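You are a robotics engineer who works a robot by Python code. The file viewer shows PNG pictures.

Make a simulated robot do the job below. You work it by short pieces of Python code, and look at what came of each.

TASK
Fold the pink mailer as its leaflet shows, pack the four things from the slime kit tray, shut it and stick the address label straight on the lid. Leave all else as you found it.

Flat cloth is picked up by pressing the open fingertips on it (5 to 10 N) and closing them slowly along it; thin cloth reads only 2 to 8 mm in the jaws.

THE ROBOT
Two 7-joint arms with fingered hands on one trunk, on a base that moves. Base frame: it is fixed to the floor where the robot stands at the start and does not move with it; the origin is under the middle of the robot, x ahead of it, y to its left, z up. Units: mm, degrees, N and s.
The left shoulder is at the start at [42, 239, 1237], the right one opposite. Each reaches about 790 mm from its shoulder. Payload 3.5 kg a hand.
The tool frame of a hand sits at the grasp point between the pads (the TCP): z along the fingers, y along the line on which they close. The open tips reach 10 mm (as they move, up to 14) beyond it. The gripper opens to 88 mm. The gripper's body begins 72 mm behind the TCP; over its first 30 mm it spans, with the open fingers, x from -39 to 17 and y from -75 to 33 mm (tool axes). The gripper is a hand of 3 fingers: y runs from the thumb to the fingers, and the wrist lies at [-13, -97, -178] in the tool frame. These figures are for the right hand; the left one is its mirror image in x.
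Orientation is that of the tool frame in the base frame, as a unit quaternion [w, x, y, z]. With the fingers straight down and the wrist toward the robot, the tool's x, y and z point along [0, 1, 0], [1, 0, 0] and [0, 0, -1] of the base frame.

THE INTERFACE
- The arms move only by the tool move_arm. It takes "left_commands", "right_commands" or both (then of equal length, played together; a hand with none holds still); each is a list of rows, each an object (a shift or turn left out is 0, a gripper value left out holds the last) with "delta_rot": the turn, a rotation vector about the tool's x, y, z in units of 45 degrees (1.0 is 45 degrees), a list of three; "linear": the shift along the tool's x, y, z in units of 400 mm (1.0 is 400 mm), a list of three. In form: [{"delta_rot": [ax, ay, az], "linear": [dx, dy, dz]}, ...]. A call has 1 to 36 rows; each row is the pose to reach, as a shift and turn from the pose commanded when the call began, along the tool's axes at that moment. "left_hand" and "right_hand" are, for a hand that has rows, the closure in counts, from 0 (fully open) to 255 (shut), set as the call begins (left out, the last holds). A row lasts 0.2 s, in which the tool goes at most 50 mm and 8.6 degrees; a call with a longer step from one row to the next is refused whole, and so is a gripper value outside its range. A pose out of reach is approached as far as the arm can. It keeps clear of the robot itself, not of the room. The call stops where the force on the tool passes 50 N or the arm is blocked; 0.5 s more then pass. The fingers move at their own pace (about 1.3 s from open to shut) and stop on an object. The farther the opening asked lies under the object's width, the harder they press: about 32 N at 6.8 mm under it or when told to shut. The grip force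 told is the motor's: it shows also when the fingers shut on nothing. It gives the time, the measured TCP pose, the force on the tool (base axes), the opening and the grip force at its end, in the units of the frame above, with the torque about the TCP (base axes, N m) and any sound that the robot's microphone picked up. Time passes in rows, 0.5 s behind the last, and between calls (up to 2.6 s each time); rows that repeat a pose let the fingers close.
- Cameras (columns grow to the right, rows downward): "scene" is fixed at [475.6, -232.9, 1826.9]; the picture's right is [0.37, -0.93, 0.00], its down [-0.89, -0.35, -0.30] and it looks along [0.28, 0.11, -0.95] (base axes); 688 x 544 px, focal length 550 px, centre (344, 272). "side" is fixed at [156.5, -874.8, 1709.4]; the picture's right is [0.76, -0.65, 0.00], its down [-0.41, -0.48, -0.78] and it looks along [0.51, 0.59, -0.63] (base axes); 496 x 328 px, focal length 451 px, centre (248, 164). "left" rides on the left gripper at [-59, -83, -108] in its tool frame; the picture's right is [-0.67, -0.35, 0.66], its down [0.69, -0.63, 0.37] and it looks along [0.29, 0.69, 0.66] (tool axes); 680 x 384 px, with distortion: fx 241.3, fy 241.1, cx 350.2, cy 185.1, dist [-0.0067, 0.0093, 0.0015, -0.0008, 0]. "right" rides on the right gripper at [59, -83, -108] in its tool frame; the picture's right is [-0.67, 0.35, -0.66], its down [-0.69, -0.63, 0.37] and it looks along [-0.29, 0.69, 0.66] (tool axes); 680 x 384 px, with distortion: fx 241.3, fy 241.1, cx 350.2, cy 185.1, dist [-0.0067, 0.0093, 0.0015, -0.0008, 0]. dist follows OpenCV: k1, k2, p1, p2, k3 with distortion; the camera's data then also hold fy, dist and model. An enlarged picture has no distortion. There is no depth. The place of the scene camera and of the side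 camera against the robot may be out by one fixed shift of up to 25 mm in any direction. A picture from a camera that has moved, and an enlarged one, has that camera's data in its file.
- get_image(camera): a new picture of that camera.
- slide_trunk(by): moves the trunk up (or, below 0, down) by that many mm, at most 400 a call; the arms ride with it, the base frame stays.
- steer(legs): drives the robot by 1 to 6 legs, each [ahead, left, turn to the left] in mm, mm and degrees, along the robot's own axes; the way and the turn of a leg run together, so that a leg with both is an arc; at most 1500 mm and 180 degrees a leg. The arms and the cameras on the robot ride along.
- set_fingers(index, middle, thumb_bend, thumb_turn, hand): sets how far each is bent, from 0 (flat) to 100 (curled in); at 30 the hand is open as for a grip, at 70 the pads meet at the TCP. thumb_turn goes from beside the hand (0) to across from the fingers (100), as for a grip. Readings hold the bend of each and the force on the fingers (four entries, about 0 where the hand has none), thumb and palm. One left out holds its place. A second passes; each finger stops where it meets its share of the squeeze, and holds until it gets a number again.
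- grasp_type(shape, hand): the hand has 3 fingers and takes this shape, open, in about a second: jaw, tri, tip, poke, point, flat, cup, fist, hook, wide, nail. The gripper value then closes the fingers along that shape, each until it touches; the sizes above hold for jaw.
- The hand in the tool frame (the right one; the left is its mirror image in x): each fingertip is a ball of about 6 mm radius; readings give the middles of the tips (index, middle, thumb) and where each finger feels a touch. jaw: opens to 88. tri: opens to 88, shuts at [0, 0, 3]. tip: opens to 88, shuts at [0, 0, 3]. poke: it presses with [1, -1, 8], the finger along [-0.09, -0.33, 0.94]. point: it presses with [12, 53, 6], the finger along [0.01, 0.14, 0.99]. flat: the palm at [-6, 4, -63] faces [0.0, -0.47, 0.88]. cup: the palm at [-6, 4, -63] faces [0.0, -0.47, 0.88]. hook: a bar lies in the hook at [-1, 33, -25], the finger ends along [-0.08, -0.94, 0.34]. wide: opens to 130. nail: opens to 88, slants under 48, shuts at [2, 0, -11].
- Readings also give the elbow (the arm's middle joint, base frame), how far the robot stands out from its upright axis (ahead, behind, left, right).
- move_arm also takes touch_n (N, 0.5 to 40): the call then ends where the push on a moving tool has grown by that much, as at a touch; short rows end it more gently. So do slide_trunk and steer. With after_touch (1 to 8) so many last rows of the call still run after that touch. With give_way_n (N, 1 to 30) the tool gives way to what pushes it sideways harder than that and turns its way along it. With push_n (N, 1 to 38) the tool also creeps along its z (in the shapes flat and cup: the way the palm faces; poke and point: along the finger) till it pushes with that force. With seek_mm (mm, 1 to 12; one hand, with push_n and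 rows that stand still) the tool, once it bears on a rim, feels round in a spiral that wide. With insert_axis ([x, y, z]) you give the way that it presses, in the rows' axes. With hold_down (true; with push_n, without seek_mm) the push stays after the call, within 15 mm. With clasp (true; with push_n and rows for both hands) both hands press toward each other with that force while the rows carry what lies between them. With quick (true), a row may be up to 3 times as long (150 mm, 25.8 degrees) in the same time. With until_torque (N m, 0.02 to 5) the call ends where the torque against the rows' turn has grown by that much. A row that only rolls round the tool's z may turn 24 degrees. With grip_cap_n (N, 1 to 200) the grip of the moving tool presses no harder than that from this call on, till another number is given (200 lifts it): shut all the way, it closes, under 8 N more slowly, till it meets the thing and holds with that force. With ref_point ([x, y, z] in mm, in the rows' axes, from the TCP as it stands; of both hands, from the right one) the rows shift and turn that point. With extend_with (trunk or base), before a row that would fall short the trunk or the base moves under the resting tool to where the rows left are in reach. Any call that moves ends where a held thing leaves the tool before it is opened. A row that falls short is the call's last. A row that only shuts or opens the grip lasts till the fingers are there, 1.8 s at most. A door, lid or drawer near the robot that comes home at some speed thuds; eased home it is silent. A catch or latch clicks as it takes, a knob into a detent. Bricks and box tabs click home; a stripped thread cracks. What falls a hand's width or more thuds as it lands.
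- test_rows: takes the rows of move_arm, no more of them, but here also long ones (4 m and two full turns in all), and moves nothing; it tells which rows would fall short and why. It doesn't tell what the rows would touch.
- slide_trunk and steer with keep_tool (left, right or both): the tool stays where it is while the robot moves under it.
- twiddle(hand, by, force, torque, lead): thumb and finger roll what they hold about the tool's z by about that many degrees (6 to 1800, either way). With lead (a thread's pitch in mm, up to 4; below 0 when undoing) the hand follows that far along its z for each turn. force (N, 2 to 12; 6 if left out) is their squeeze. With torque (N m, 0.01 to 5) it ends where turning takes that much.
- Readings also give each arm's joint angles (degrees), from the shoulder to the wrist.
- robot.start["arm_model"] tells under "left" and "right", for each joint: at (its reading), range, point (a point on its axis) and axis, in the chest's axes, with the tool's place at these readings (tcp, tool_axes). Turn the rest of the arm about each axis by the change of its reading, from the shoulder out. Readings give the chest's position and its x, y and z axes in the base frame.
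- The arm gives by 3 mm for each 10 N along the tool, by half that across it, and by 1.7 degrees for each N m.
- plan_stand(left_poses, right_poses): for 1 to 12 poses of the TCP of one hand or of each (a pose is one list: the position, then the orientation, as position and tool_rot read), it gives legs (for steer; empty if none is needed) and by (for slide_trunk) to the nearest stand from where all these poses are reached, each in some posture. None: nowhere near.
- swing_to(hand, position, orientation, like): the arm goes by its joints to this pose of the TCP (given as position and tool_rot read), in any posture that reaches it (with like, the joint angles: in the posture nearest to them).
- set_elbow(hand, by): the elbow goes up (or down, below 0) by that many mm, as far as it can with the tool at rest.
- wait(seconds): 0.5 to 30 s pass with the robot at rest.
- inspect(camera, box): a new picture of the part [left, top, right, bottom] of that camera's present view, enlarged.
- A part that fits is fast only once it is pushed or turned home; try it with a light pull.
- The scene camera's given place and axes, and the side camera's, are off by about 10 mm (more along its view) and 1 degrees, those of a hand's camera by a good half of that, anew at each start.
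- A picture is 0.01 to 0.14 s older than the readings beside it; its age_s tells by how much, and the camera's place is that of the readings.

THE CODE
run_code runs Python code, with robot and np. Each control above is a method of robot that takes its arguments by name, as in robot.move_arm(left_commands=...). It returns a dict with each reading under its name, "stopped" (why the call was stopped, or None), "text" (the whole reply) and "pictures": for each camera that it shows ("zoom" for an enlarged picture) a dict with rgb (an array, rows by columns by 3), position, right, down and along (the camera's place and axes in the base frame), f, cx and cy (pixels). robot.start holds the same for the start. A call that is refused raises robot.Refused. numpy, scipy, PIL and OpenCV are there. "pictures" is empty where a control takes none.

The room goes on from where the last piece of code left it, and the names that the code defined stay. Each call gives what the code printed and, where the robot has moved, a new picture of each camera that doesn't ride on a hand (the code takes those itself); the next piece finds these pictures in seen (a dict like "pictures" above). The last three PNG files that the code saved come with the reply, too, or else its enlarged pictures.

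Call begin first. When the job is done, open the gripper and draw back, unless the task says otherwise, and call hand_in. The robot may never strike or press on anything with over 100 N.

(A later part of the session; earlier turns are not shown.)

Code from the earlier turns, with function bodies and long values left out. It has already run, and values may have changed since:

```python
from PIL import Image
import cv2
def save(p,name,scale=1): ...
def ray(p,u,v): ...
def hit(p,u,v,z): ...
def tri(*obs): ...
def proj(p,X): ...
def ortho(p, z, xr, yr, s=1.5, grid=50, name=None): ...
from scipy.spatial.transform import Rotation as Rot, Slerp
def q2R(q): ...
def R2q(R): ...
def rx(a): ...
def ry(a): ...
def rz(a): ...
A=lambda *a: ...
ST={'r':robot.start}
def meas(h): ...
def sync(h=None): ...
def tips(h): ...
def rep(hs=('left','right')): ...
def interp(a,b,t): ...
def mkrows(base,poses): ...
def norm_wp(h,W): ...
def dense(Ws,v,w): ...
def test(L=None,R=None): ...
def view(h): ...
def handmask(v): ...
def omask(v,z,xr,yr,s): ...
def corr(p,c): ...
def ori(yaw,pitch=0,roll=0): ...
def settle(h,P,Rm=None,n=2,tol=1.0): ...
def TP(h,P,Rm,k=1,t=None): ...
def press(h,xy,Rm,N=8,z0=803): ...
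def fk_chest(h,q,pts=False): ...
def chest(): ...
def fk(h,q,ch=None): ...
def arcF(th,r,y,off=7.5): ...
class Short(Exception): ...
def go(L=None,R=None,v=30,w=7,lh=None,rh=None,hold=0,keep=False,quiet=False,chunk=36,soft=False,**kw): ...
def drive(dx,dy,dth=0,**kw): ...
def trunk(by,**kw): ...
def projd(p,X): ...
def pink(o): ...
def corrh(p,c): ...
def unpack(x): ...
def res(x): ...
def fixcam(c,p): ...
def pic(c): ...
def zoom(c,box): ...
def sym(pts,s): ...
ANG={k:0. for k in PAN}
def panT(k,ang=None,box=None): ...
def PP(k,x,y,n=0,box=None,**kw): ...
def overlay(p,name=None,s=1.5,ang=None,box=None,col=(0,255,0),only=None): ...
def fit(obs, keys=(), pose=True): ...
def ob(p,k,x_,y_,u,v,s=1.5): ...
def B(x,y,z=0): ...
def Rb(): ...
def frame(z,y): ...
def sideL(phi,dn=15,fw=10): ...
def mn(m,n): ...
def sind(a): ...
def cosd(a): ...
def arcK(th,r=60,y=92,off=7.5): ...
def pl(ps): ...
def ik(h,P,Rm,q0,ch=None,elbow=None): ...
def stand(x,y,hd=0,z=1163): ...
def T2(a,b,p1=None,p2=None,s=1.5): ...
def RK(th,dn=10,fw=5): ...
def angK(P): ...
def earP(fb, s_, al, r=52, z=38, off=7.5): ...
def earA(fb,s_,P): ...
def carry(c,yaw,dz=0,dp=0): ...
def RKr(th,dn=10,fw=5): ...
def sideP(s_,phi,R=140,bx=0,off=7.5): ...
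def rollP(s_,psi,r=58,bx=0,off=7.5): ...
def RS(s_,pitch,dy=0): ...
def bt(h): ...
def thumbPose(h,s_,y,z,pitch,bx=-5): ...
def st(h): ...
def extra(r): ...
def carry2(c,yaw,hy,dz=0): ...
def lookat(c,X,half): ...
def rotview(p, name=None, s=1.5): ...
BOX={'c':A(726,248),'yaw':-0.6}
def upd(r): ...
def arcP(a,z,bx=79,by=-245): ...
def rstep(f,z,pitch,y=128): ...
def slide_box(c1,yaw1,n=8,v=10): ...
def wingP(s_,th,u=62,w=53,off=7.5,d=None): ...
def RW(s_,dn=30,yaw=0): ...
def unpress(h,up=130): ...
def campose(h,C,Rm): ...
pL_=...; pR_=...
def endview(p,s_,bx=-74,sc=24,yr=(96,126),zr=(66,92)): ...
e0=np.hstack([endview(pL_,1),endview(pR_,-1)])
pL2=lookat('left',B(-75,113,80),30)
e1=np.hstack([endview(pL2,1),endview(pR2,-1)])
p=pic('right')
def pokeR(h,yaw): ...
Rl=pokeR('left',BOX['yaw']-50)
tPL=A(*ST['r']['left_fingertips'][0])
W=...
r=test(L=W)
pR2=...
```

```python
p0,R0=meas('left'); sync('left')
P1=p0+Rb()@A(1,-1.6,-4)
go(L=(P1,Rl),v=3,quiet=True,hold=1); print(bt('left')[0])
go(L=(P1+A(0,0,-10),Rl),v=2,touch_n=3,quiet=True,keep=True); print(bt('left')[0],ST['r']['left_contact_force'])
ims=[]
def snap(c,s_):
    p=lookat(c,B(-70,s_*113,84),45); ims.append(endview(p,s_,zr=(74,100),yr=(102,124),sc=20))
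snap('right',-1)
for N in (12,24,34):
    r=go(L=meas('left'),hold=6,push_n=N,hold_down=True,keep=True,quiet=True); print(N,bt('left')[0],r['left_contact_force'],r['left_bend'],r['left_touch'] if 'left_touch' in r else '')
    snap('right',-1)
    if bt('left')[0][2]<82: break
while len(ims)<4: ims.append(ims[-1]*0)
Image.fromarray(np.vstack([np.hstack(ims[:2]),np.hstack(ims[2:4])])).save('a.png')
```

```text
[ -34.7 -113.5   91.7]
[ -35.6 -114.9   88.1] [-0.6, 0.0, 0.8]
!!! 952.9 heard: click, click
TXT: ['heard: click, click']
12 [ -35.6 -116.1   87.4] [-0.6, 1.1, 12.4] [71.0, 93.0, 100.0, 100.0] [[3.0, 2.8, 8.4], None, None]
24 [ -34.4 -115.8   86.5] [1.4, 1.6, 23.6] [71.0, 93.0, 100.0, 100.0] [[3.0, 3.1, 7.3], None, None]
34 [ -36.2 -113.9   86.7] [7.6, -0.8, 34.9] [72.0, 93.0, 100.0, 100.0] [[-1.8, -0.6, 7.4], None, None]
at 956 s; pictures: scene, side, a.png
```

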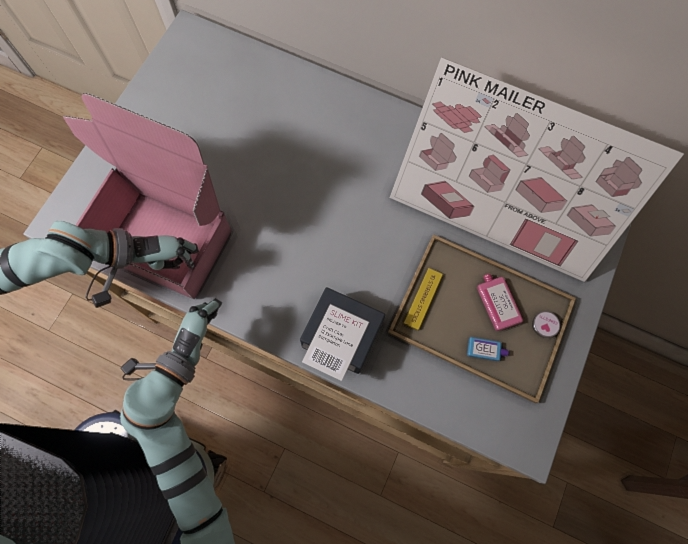

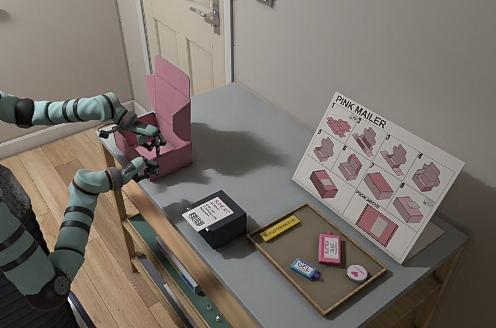

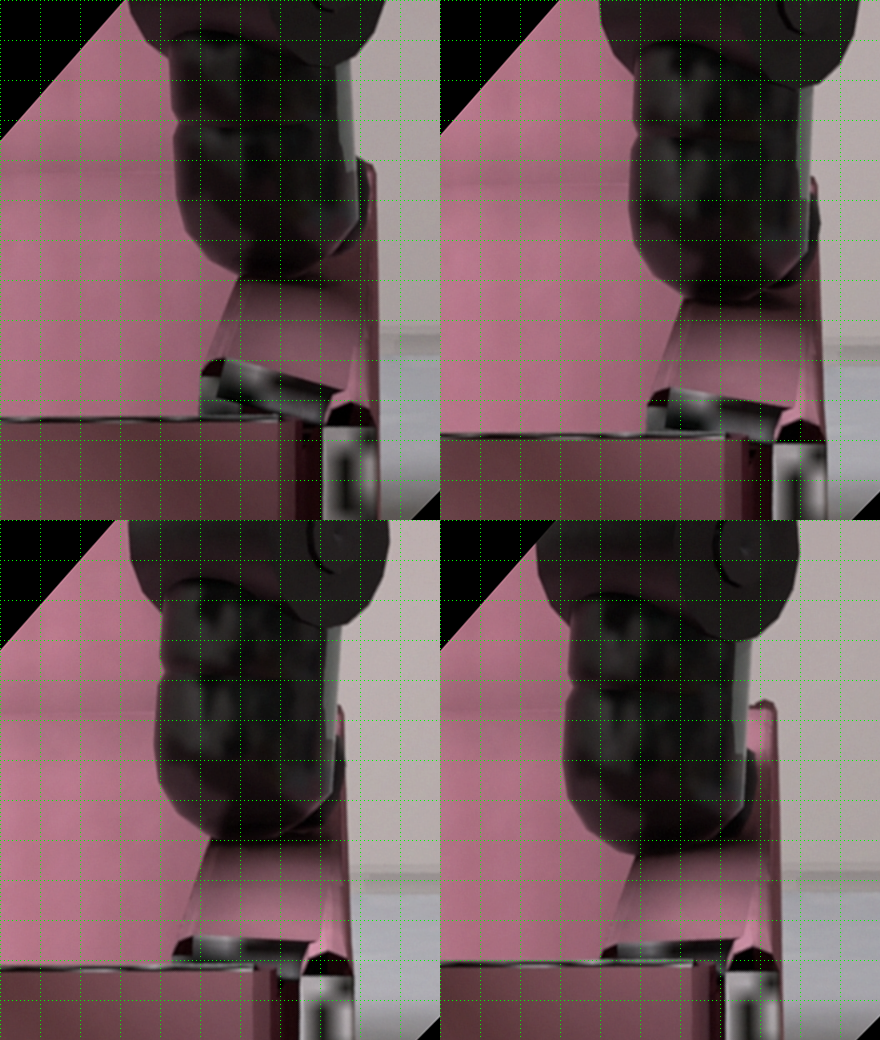

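```python
for N in (15,5):
    go(L=meas('left'),hold=4,push_n=N,hold_down=True,keep=True,quiet=True)
unpress('left',up=40)
ims=[]; snap('right',-1); 
upd(robot.wait(seconds=5)); snap('right',-1)
Image.fromarray(np.hstack(ims)).save('a.png')
ps=pic('scene'); p=zoom('scene',[55,80,275,300]); overlay(p,'b.png',only=['base','F','K','lid','tuck','WL','WR','OL','OR']); pz=p
```

```text
at 968 s; pictures: scene, side, a.png, b.png
```

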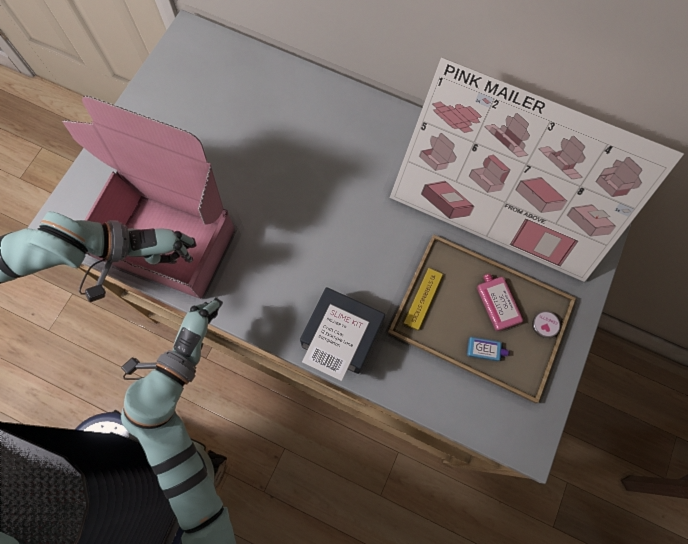

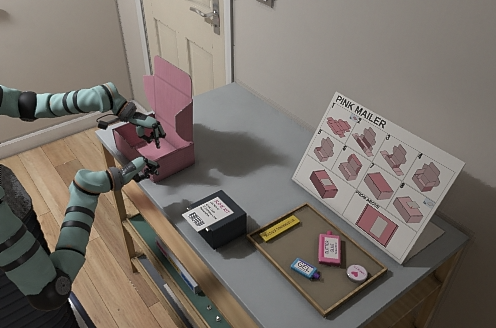

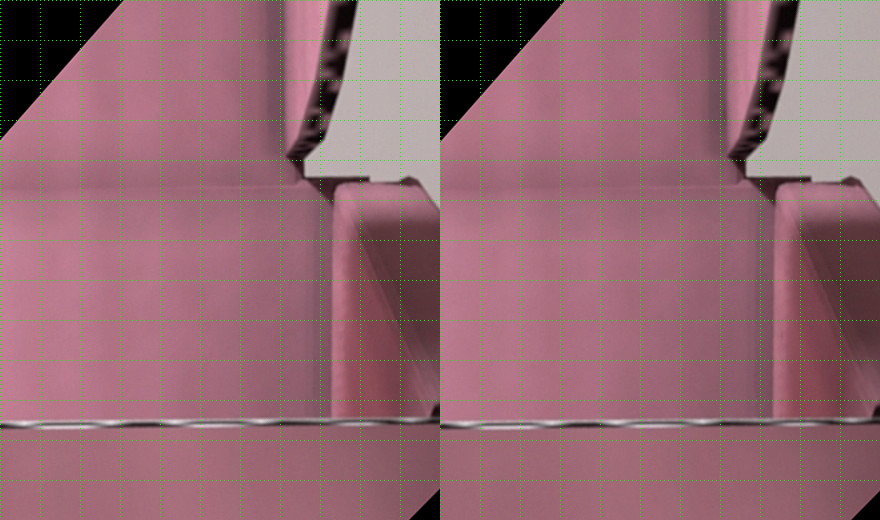

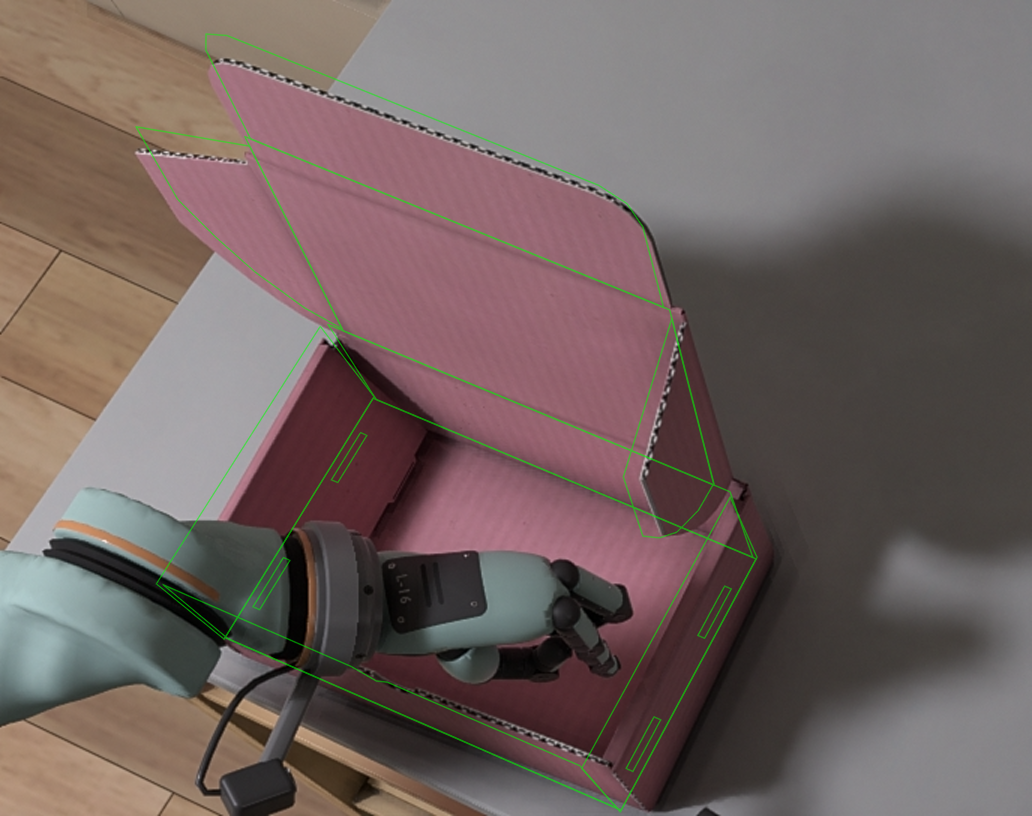

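```python
pR,RR=meas('right')
go(L=[(B(-60,20,170),ori(-45,15)),(B(-90,230,180),ori(-60,10))],R=[(pR+A(-10,-20,60),ori(20,35)),(pR+A(0,-40,110),ori(35,20))],v=25,quiet=True)
drive(55,0)
pz=zoom('scene',[55,80,275,300]); save(pz,'a.png',1.5)
pl_=pic('left'); save(pl_,'b.png',1.5)
```

```text
[181.1, 243.9, -0.7] None [539.0, 262.0, 557.0, 591.0]
at 973 s; pictures: scene, side, a.png, b.png
```

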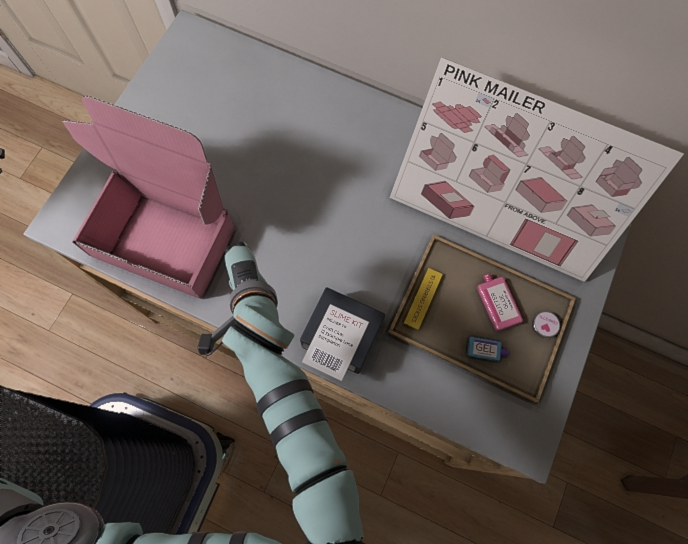

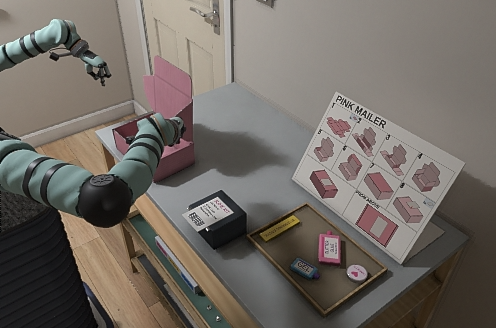

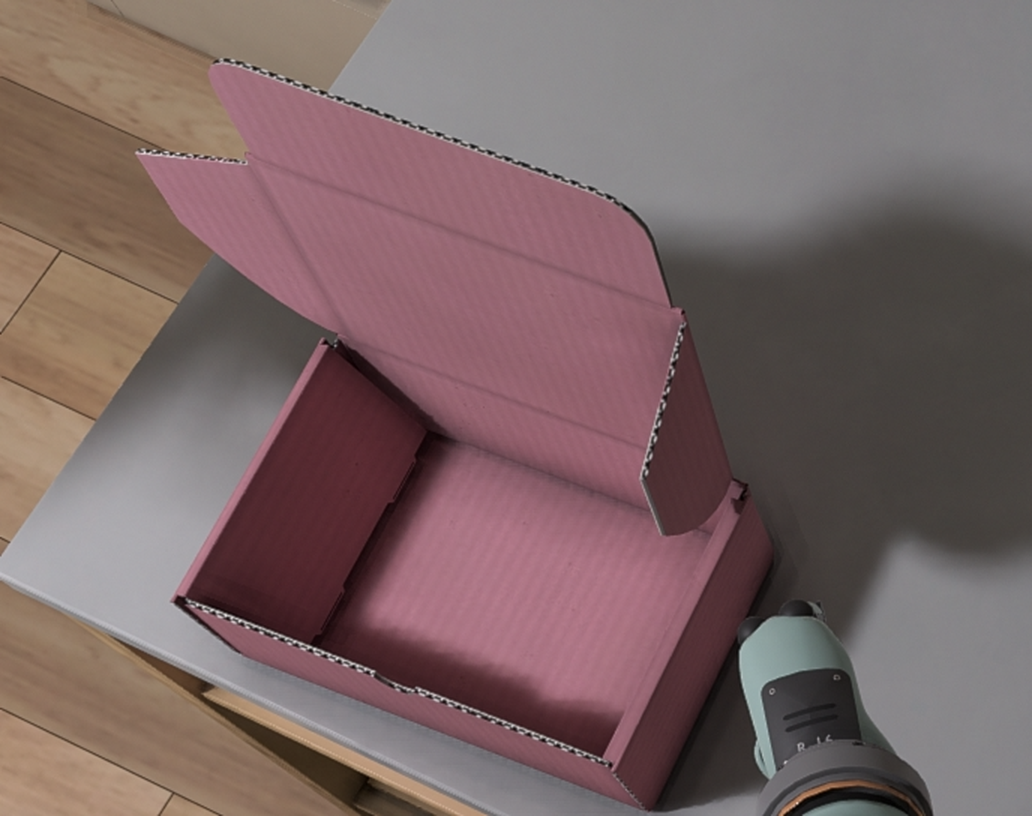

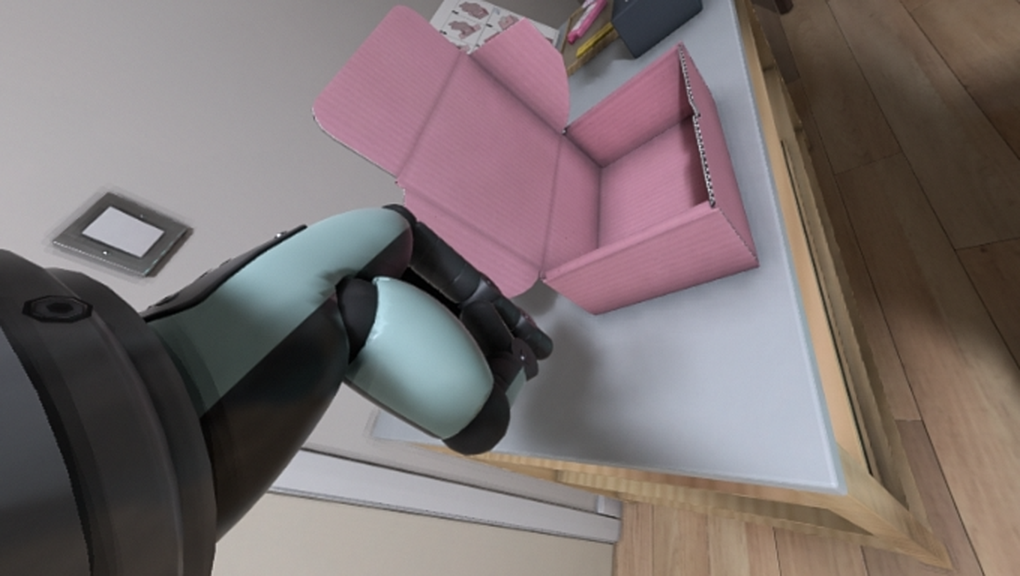

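```python
ANG['OL']=89
fit([ob(pz,'OR',-78,-198,612,769),ob(pz,'OR',-78,-118,651,810),ob(pz,'OL',78,198,322,341),ob(pz,'OL',-78,198,174,599),ob(pz,'WL',275,177,136,152),ob(pz,'lid',305.5,-107,683,310),ob(pz,'WR',275,-177,643,479),
     ob(pl_,'OL',-78,118,758,265),ob(pl_,'OL',78,118,595,314),ob(pl_,'OL',-78,198,717,207),ob(pl_,'OR',-78,-198,682,43)],['WR','lid'],True)
upd(robot.grasp_type(shape='jaw',hand='left'))
r=upd(robot.set_fingers(hand='left',index=34,middle=34,thumb_bend=61)); print(r['left_fingertips'])
tT=A(*r['left_fingertips'][2])
W=[thumbPose('left',1,138,125,0,bx=-10),thumbPose('left',1,134,33,0,bx=-10),thumbPose('left',1,128.5,31,0,bx=-10)]
go(L=W[:1],v=25,quiet=True); go(L=W[1:2],v=12,quiet=True); go(L=W[2:],v=4,hold=1); st('left')
for f in (50,60,66,70,73,76):
    r=upd(robot.set_fingers(hand='left',index=f,middle=f)); st('left')
    b=bt('left')
    if b[2][1]-b[1][1]<19.5: break
p=lookat('side',B(35,112,3),16); save(p,'b.png',2)
p=pic('left'); save(p,'a.png',1.5)
```

```text
box [721.6 226.1] yaw 0.7 {'WR': np.float64(82.5), 'lid': np.float64(-2.8)} res [ 0.2 -0.1 -1.2  1.1  1.3 -1.7 -0.6  1.5 -0.6 -1.7 -0.1  0.5 -0.1  0.4  1.3 -0.4 -0.2  0.8 -0.8 -0.9 -2.1 -1.2]
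[[-4.9, 48.1, 3.2], [8.9, 46.1, 3.4], [-4.4, -21.8, 4.4]]
left p [714.6 332.4 816.1] err [-0.2 -0.3  1.7] rerr 0.2 F [-0.3  0.2  1. ] w 52.6 ff [0.0, 0.0, 0.0, 0.0, 0.4, 0.1]
  bend [31.0, 34.0, 46.0, 98.0] ff [0.0, 0.0, 0.0, 0.0, 0.4, 0.1] F [-0.3, 0.2, 1.0]
   [-10.8  57.4  33.9   3.1  60.3  33.6  -9.9 124.6  33.6]
  bend [36.0, 50.0, 55.0, 98.0] ff [0.0, 0.0, 0.1, 0.0, 0.1, 0.0] F [-0.1, -0.4, -0.5]
   [-12.4  63.2  33.2   2.4  79.5  34.5  -9.6 127.4  34.3]
  bend [53.0, 61.0, 59.0, 99.0] ff [0.0, 0.5, 0.0, 0.1, 0.6, 0.0] F [-0.1, 0.1, 0.2]
   [-11.1  84.3  32.3   2.9  89.7  33.9  -9.4 123.6  35. ]
  bend [65.0, 65.0, 62.0, 99.0] ff [0.2, 0.5, 0.0, 0.0, 0.8, 0.0] F [0.6, 0.8, 0.6]
   [-10.9  95.3  33.5   3.9  95.   32.8  -9.5 123.7  34.9]
  bend [68.0, 68.0, 61.0, 99.0] ff [0.1, 0.3, 0.0, 0.1, 0.6, 0.0] F [0.8, 0.8, 0.4]
   [-12.   99.1  33.3   3.1 100.2  33.5  -9.4 123.7  35. ]
  bend [73.0, 72.0, 61.0, 99.0] ff [1.3, 0.0, 0.1, 0.0, 1.3, 0.0] F [1.1, -0.7, -0.1]
   [-10.9 105.9  37.8   2.8 103.8  36.8  -8.9 126.   34.6]
  bend [75.0, 74.0, 59.0, 99.0] ff [2.0, 1.7, 0.0, 0.0, 3.5, 0.1] F [-1.0, -0.2, 0.1]
   [ -9.9 109.   38.9   2.5 109.4  40.5  -8.8 127.4  34.4]
at 988 s; pictures: scene, side, b.png, a.png
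```

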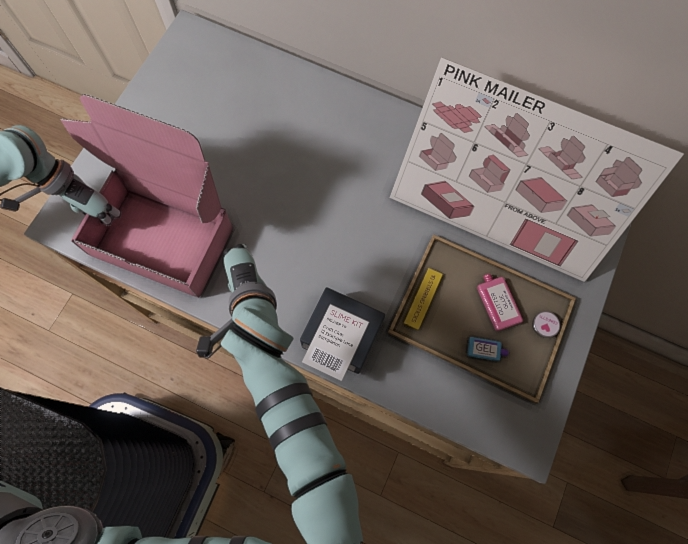

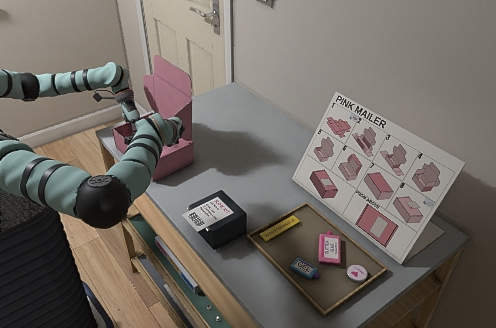

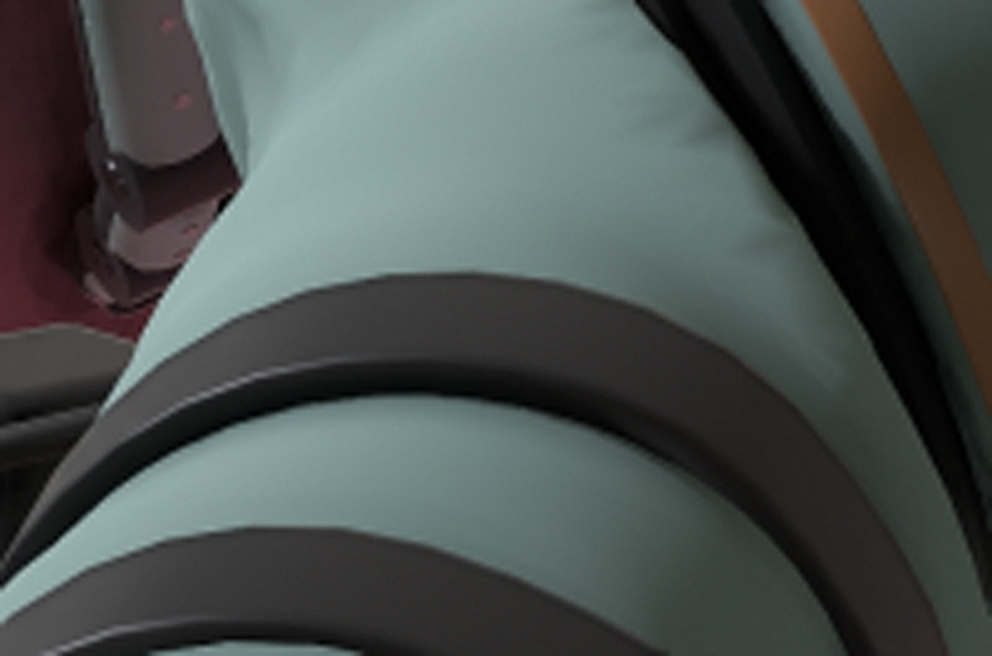

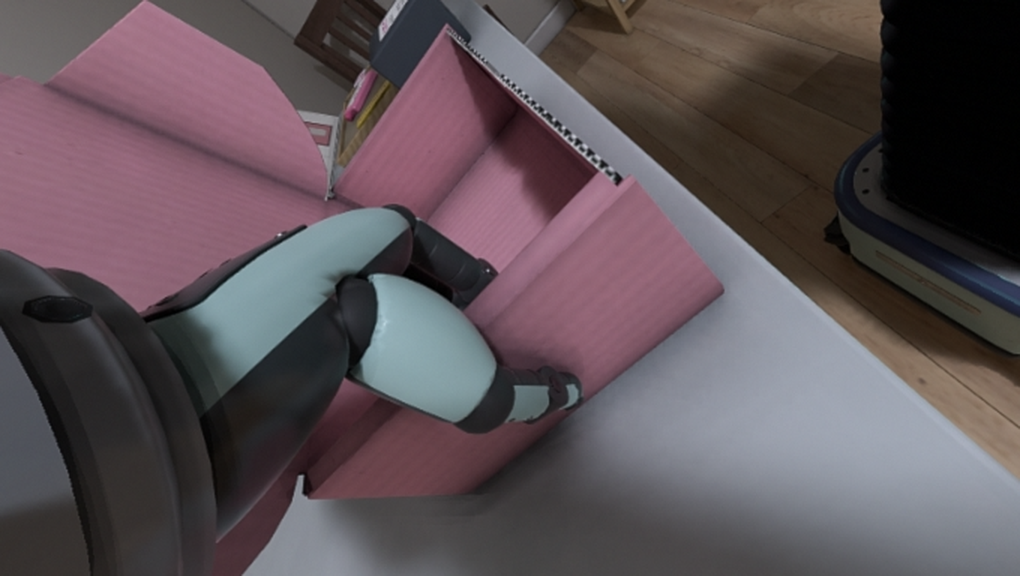

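```python
pl_=pic('left')
fit([ob(pl_,'OL',-78,118,724,291),ob(pl_,'OL',-78,198,630,179),ob(pl_,'OL',78,198,311,495),ob(pl_,'OR',-78,-198,447,24)],[],True)
print(bt('left').ravel())
r=upd(robot.grasp_type(shape='poke',hand='right')); tPR=A(*r['right_fingertips'][0])
Rr=pokeR('right',BOX['yaw']+35)
b=bt('left'); ymid=(b[2][1]+b[:2,1].mean())/2; print('wall mid',ymid)
W=[TP('right',B(-120,-100,170),ori(35,20),t=tPR),TP('right',B(-80,70,150),Rr,t=tPR),TP('right',B(-58,ymid-2,112),Rr,t=tPR),TP('right',B(-58,ymid-2,96),Rr,t=tPR)]
r=test(R=W)
if 'every row' in r['text']:
    go(R=W[:3],v=22,quiet=True); go(R=W[3:],v=6,quiet=True,hold=1); settle('right',*W[3]); st('right')
    p=lookat('right',B(-60,115,84),50); overlay(p,'a.png',only=['OL','SL','IL']); p=lookat('left',B(-60,115,86),60); overlay(p,'b.png',only=['OL','SL','IL'])
```

```text
box [722.2 231.6] yaw 0.3 {} res [-0.2 -1.4 -0.1 -1.2 -3.5  1.3 -0.5 -1.7]
[-11.2 103.4  38.9   1.2 103.9  40.5 -10.2 121.8  34.4]
wall mid 112.7484010303934
every row is in reach
right fingertips at the last pose, as now bent (base frame): [[663.0, 343.0, 875.0], [657.0, 322.0, 913.0], [650.0, 334.0, 910.0]]
  bend [71.0, 93.0, 100.0, 100.0] ff [0.0, 0.0, 0.0, 0.0, 0.1, 0.0] F [0.4, 0.4, 0.8]
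   [-57.9 110.7  95.  -64.2  91.2 132.1 -71.4 101.8 129.9]
at 995 s; pictures: scene, side, a.png, b.png
```

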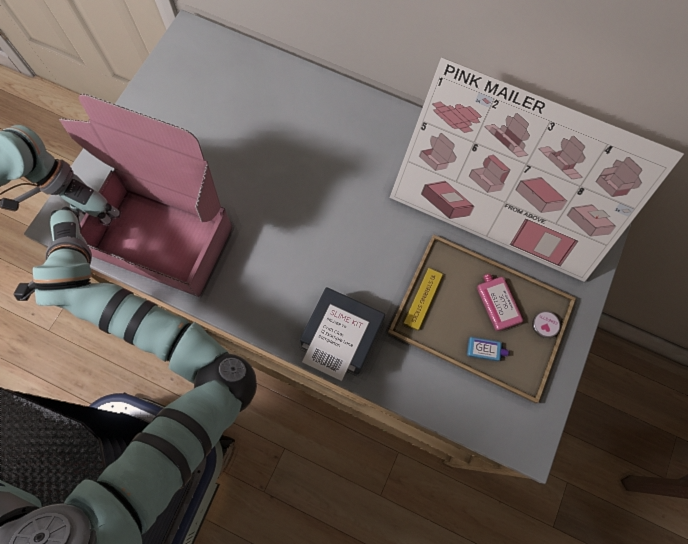

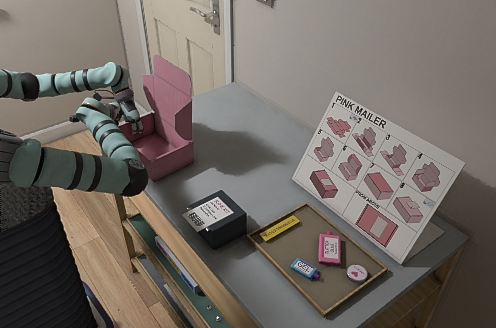

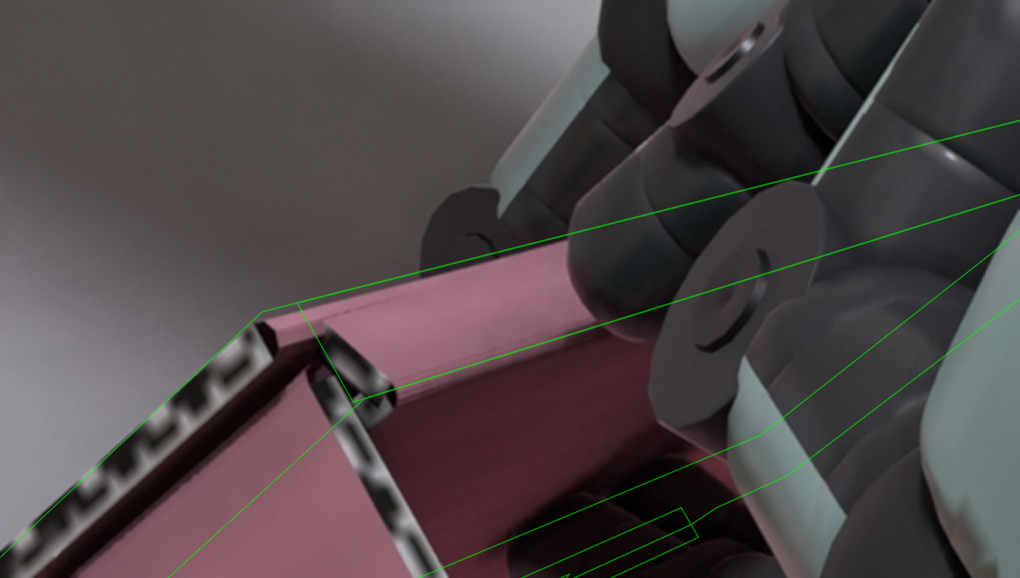

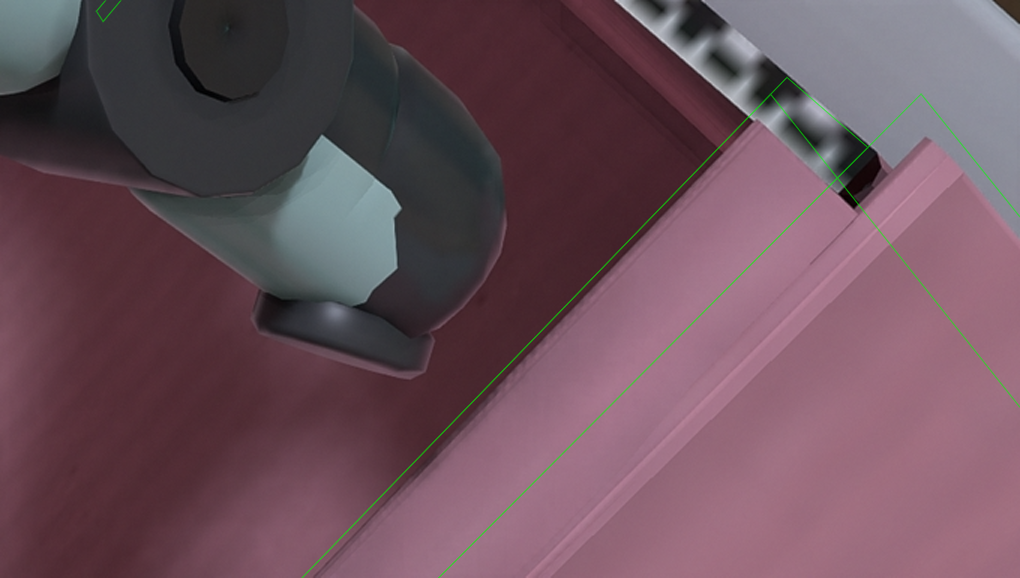

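```python
pa=lookat('right',B(-60,115,84),50); pb=lookat('left',B(-60,115,86),60)
X=tri((pa,386/1.5,381/1.5),(pb,757/1.5,124/1.5)); X=X[0] if isinstance(X,tuple) else X
print('peak',Rb().T@(A(*X[:3])-B(0,0)))
p0,R0=meas('right'); sync('right')
P1=p0+Rb()@A(0,0.3,-2)
go(R=(P1+A(0,0,-10),Rr),v=2,touch_n=3,quiet=True,keep=True); print(bt('right')[0],ST['r']['right_contact_force'])
ims=[np.asarray(lookat('right',B(-68,112,82),40)['rgb'])]
for N in (12,24,34):
    r=go(R=meas('right'),hold=6,push_n=N,hold_down=True,keep=True,quiet=True); print(N,bt('right')[0],r['right_contact_force'],r['right_bend'],r.get('right_touch'),'L',r['left_contact_force'],r['left_finger forces'])
    ims.append(np.asarray(lookat('right',B(-68,112,82),40)['rgb']))
    if bt('right')[0][2]<83: break
while len(ims)<4: ims.append(ims[-1]*0)
Image.fromarray(np.vstack([np.hstack(ims[:2]),np.hstack(ims[2:4])]).astype(np.uint8)).save('a.png')
```

```text
peak [-72.4 113.1  81.4]
[-57.3 111.5  88.6] [0.5, 0.5, 0.4]
12 [-57.9 111.4  88.1] [-0.4, -1.4, 11.4] [70.0, 93.0, 100.0, 100.0] [[0.3, 2.7, 8.0], None, None] L [0.0, 0.8, 0.6] [1.8, 1.3, 0.1, 0.1, 3.8, 0.0]
!!! 999.4 heard: click, click
TXT: ['heard: click, click']
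24 [-58.  111.5  85.5] [-0.6, -1.6, 24.2] [70.0, 93.0, 100.0, 100.0] [[-1.0, 4.1, 8.9], None, None] L [1.5, 0.7, -0.4] [1.7, 1.2, 0.0, 0.1, 3.9, 0.0]
Traceback (most recent call last):
  File "code138", line 9, in <module>
    r=go(R=meas('right'),hold=6,push_n=N,hold_down=True,keep=True,quiet=True); print(N,bt('right')[0],r['right_contact_force'],r['right_bend'],r.get('right_touch'),'L',r['left_contact_force'],r['left_finger forces'])
  File "code27", line 27, in go
    if r['stopped'] and not soft and 'as much as was asked' not in r['stopped']: raise Short(r['stopped'])
                                                                                 ^^^^^^^^^^^^^^^^^^^^^^^^^
Short: stopped in row 7 (left hand): the held thing left the tool; the commanded pose is now the measured one
at 1002 s; pictures: scene, side, 947_zoom.png, 950_zoom.png, 953_zoom.png
```

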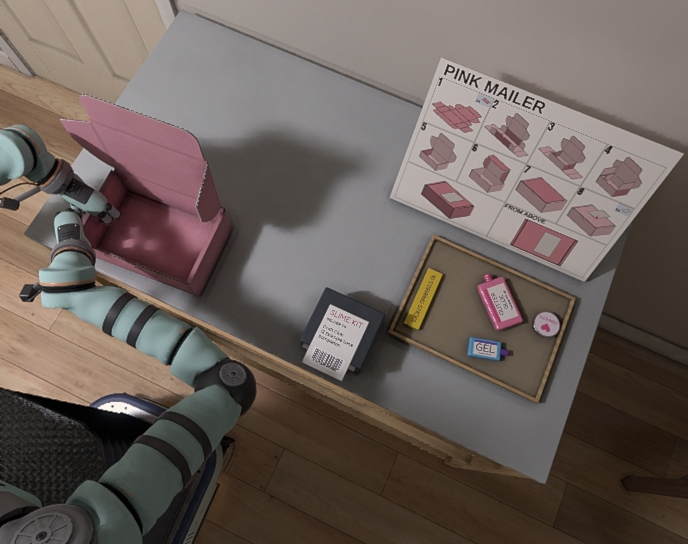

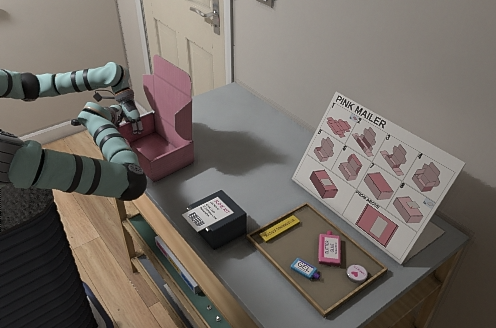

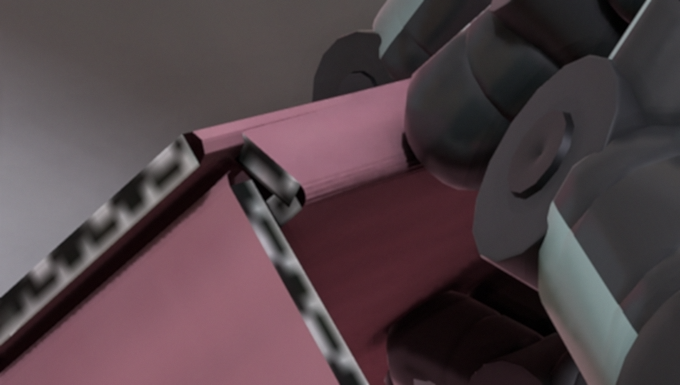

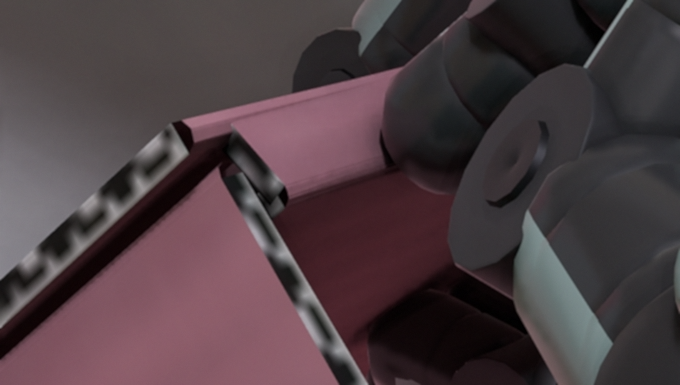

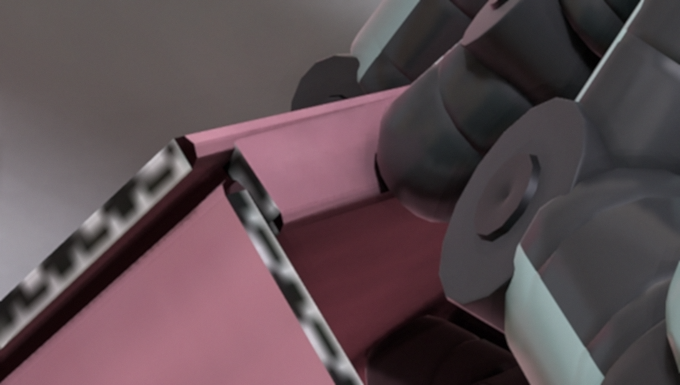

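```python
st('right');st('left');print(ST['r'].get('right_touch'))
p=pic('right'); save(p,'a.png',1.5); p=pic('left'); save(p,'b.png',1.5)
```

```text
bend [72.0, 93.0, 100.0, 100.0] ff [4.5, 0.0, 0.0, 0.0, 0.0, 0.0] F [0.0, -2.0, 3.6]
   [-55.9 110.2  88.9 -61.7  90.8 124.5 -68.8 101.5 122.4]
  bend [75.0, 75.0, 59.0, 99.0] ff [2.4, 1.0, 0.1, 0.0, 3.3, 0.0] F [1.0, -0.4, -0.2]
   [ -9.7 106.6  40.8   1.2 107.5  42.9  -9.  125.4  33.4]
[[4.2, 0.7, 7.5], None, None]
at 1002 s; pictures: a.png, b.png
```

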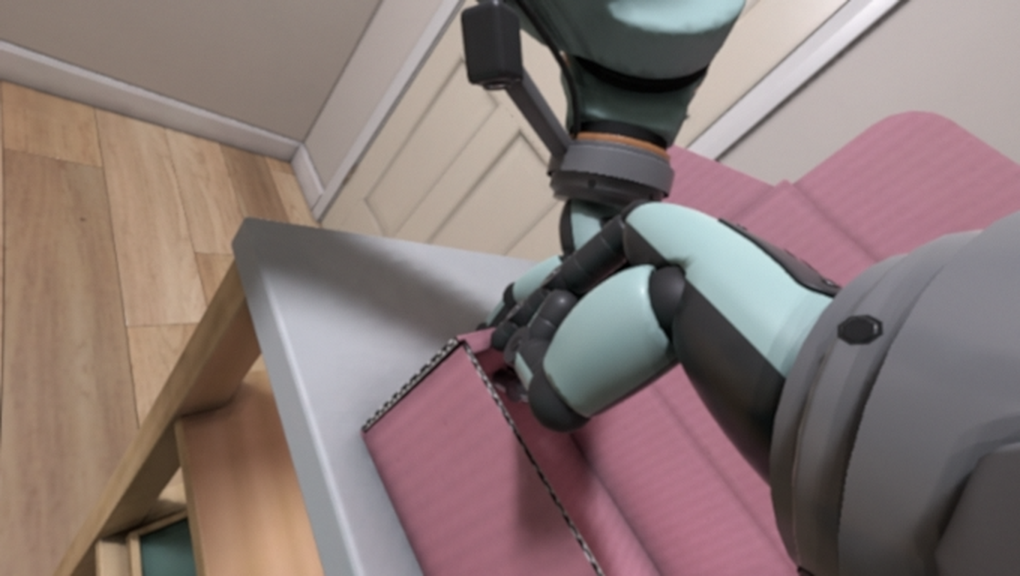

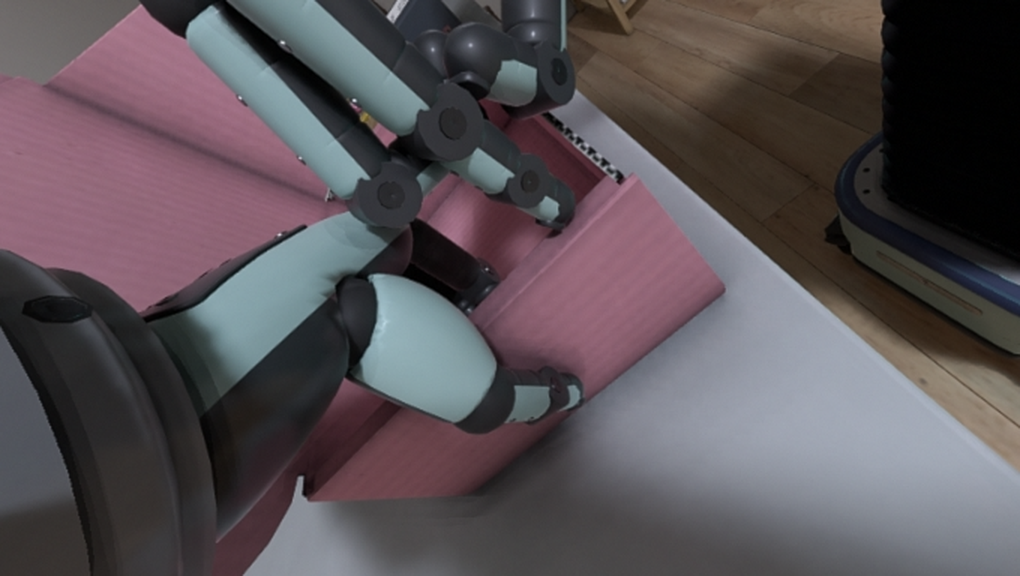

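```python
p0,R0=meas('right'); sync('right')
go(R=(p0+A(0,0,10),R0),v=3,quiet=True,keep=True,soft=True)
go(R=[(p0+A(-10,-30,50),R0),(B(-70,-30,175),ori(50,10))],v=20,quiet=True,soft=True)
for f,t_ in ((70,56),(58,48)):
    r=upd(robot.set_fingers(hand='left',index=f,middle=f,thumb_bend=t_))
st('left')
pL,RL=meas('left'); sync('left')
go(L=(pL+A(0,0,120),RL),v=15,quiet=True)
p=lookat('right',B(10,112,10),60); save(p,'a.png',1.5); p=lookat('left',B(10,-112,10),45); save(p,'b.png',1.5)
pz=zoom('scene',[55,80,275,300]); overlay(pz,'c.png',only=['base','F','K','lid','tuck','WL','WR','OL','OR'])
```

```text
bend [62.0, 61.0, 49.0, 99.0] ff [0.0, 0.0, 0.1, 0.0, 0.0, 0.0] F [1.1, -0.1, 0.2]
   [-12.9  87.7  33.3  -0.   87.   33.1 -10.3 135.4  33.4]
at 1011 s; pictures: scene, side, a.png, b.png, c.png
```

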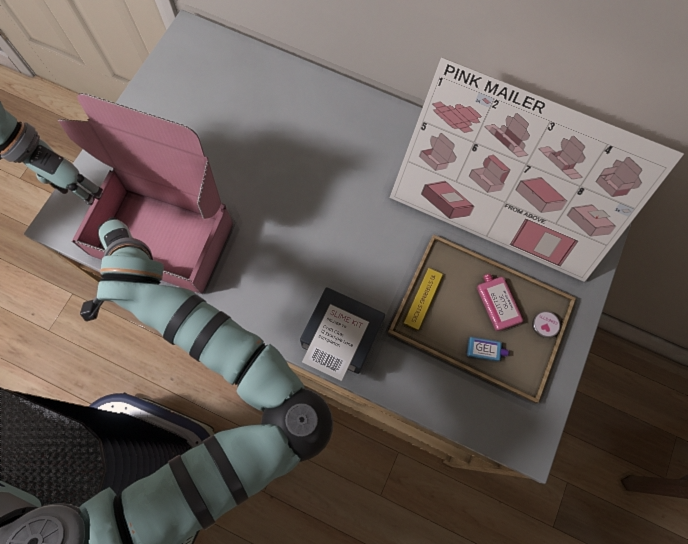

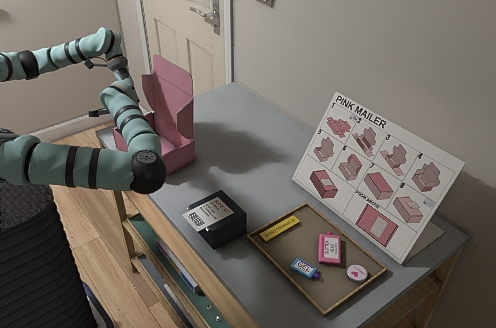

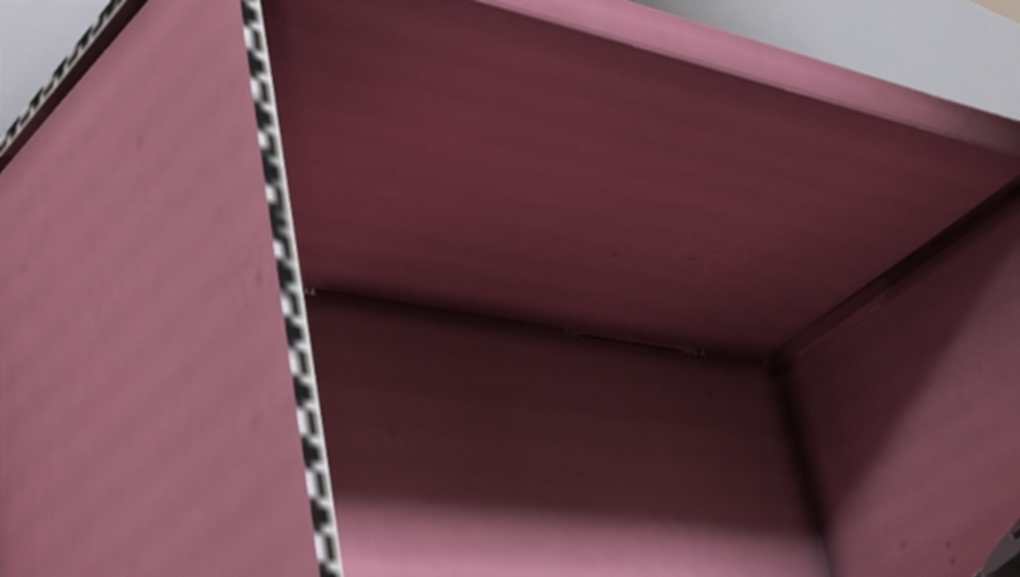

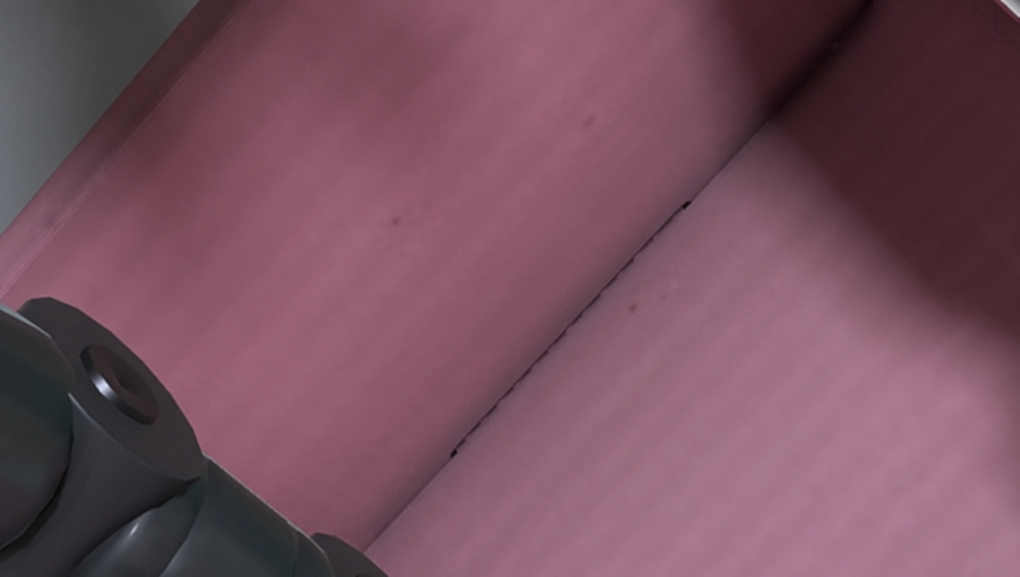

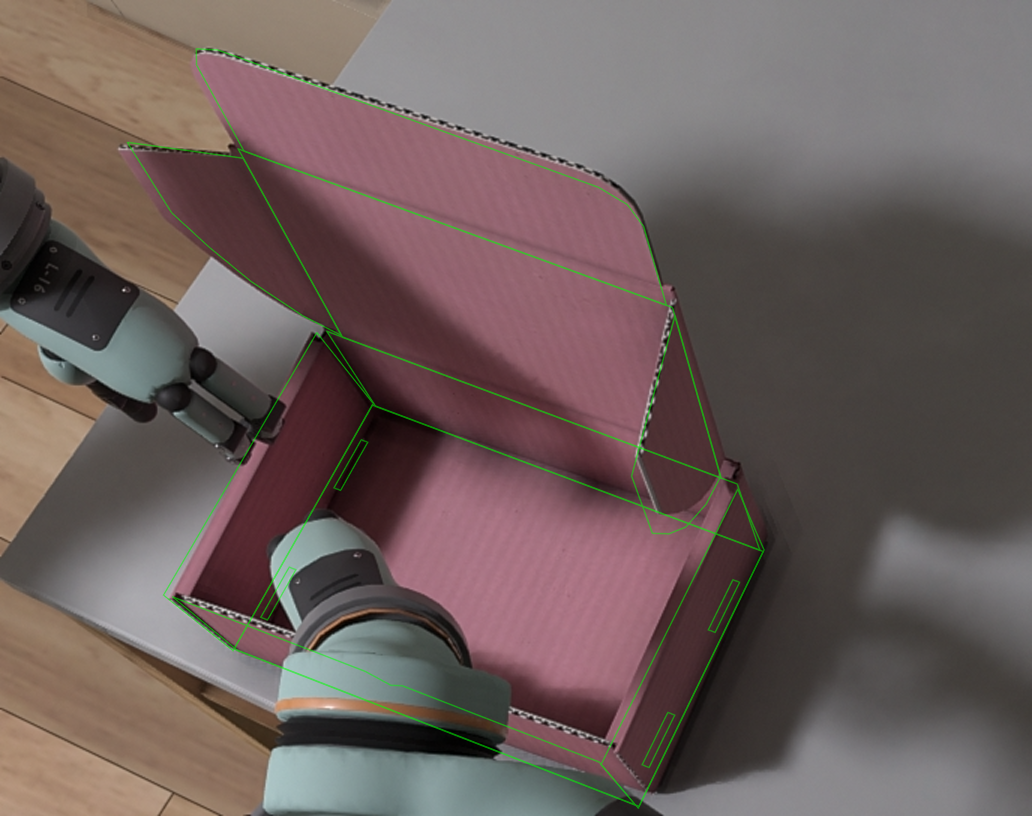

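```python
ANG['OL']=90
fit([ob(pz,'OR',-78,-198,616,747),ob(pz,'OR',-78,-118,655,792),ob(pz,'OL',78,198,315,335),ob(pz,'OL',-78,198,173,597),ob(pz,'WL',275,177,119,147),ob(pz,'lid',305.5,-107,672,287),ob(pz,'WR',275,-177,636,453)],['WR','lid'],True)
r=upd(robot.grasp_type(shape='poke',hand='left')); tPL=A(*r['left_fingertips'][0])
upd(robot.grasp_type(shape='poke',hand='right'))
go(L=(B(-30,190,175),ori(-70,15)),v=20,quiet=True)
drive(30,0)
RRp=ori(BOX['yaw']+25); c_=B(2,-30,0)
go(R=[(A(c_[0]-15,c_[1],930),RRp)],v=25,quiet=True)
go(R=[(A(c_[0],c_[1],830),RRp)],v=20,quiet=True)
press('right',c_[:2],RRp,N=12)
Rw=RW(1)
W=[TP('left',B(50,245,170),RW(1,40,10),t=tPL),TP('left',wingP(1,0,w=105,off=26),Rw,t=tPL),TP('left',wingP(1,0,w=55,off=22),Rw,t=tPL)]
W2=[TP('left',wingP(1,th,w=54),Rw,t=tPL) for th in (0,18,36,48,60,75,90,105,119)]
r=test(L=W+W2)
if 'every row' in r['text']:
    go(L=W,v=22,quiet=True); st('left')
    go(L=W2[:4],v=7,keep=True,quiet=True); st('left')
    pz=zoom('scene',[55,80,275,300]); save(pz,'a.png',1.5); p=pic('left'); save(p,'b.png',1.5)
```

```text
box [727.4 231.1] yaw 2.9 {'WR': np.float64(84.3), 'lid': np.float64(-2.7)} res [ 1.   0.5 -0.6  0.3 -0.5 -1.7  0.3  1.2 -0.9 -1.   0.9 -0.3 -0.2  0.9]
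[211.7, 246.0, -0.8] None [532.0, 252.0, 534.0, 483.0]
right p [729.6 202.4 791.5] err [-0.5 -0.1 -0.1] rerr 0.5 F [ 0.8  0.7 12.6] w 0.1 ff [12.7, 0.1, 0.1, 0.0, 0.0, 0.0]
every row is in reach
left fingertips at the last pose, as now bent (base frame): [[756.0, 319.0, 925.0], [750.0, 360.0, 938.0], [750.0, 350.0, 947.0]]
  bend [71.0, 93.0, 100.0, 100.0] ff [0.0, 0.1, 0.0, 0.1, 0.1, 0.0] F [0.1, 0.9, 0.5]
   [106.2 160.  138.4 103.5 202.  150.8 103.  192.4 159.5]
  bend [72.0, 93.0, 100.0, 100.0] ff [2.4, 0.0, 0.0, 0.0, 0.0, 0.0] F [2.4, 1.0, -2.2]
   [ 37.5 149.2 146.5  37.4 189.8 158.6  36.9 180.2 167.3]
at 1032 s; pictures: scene, side, a.png, b.png
```

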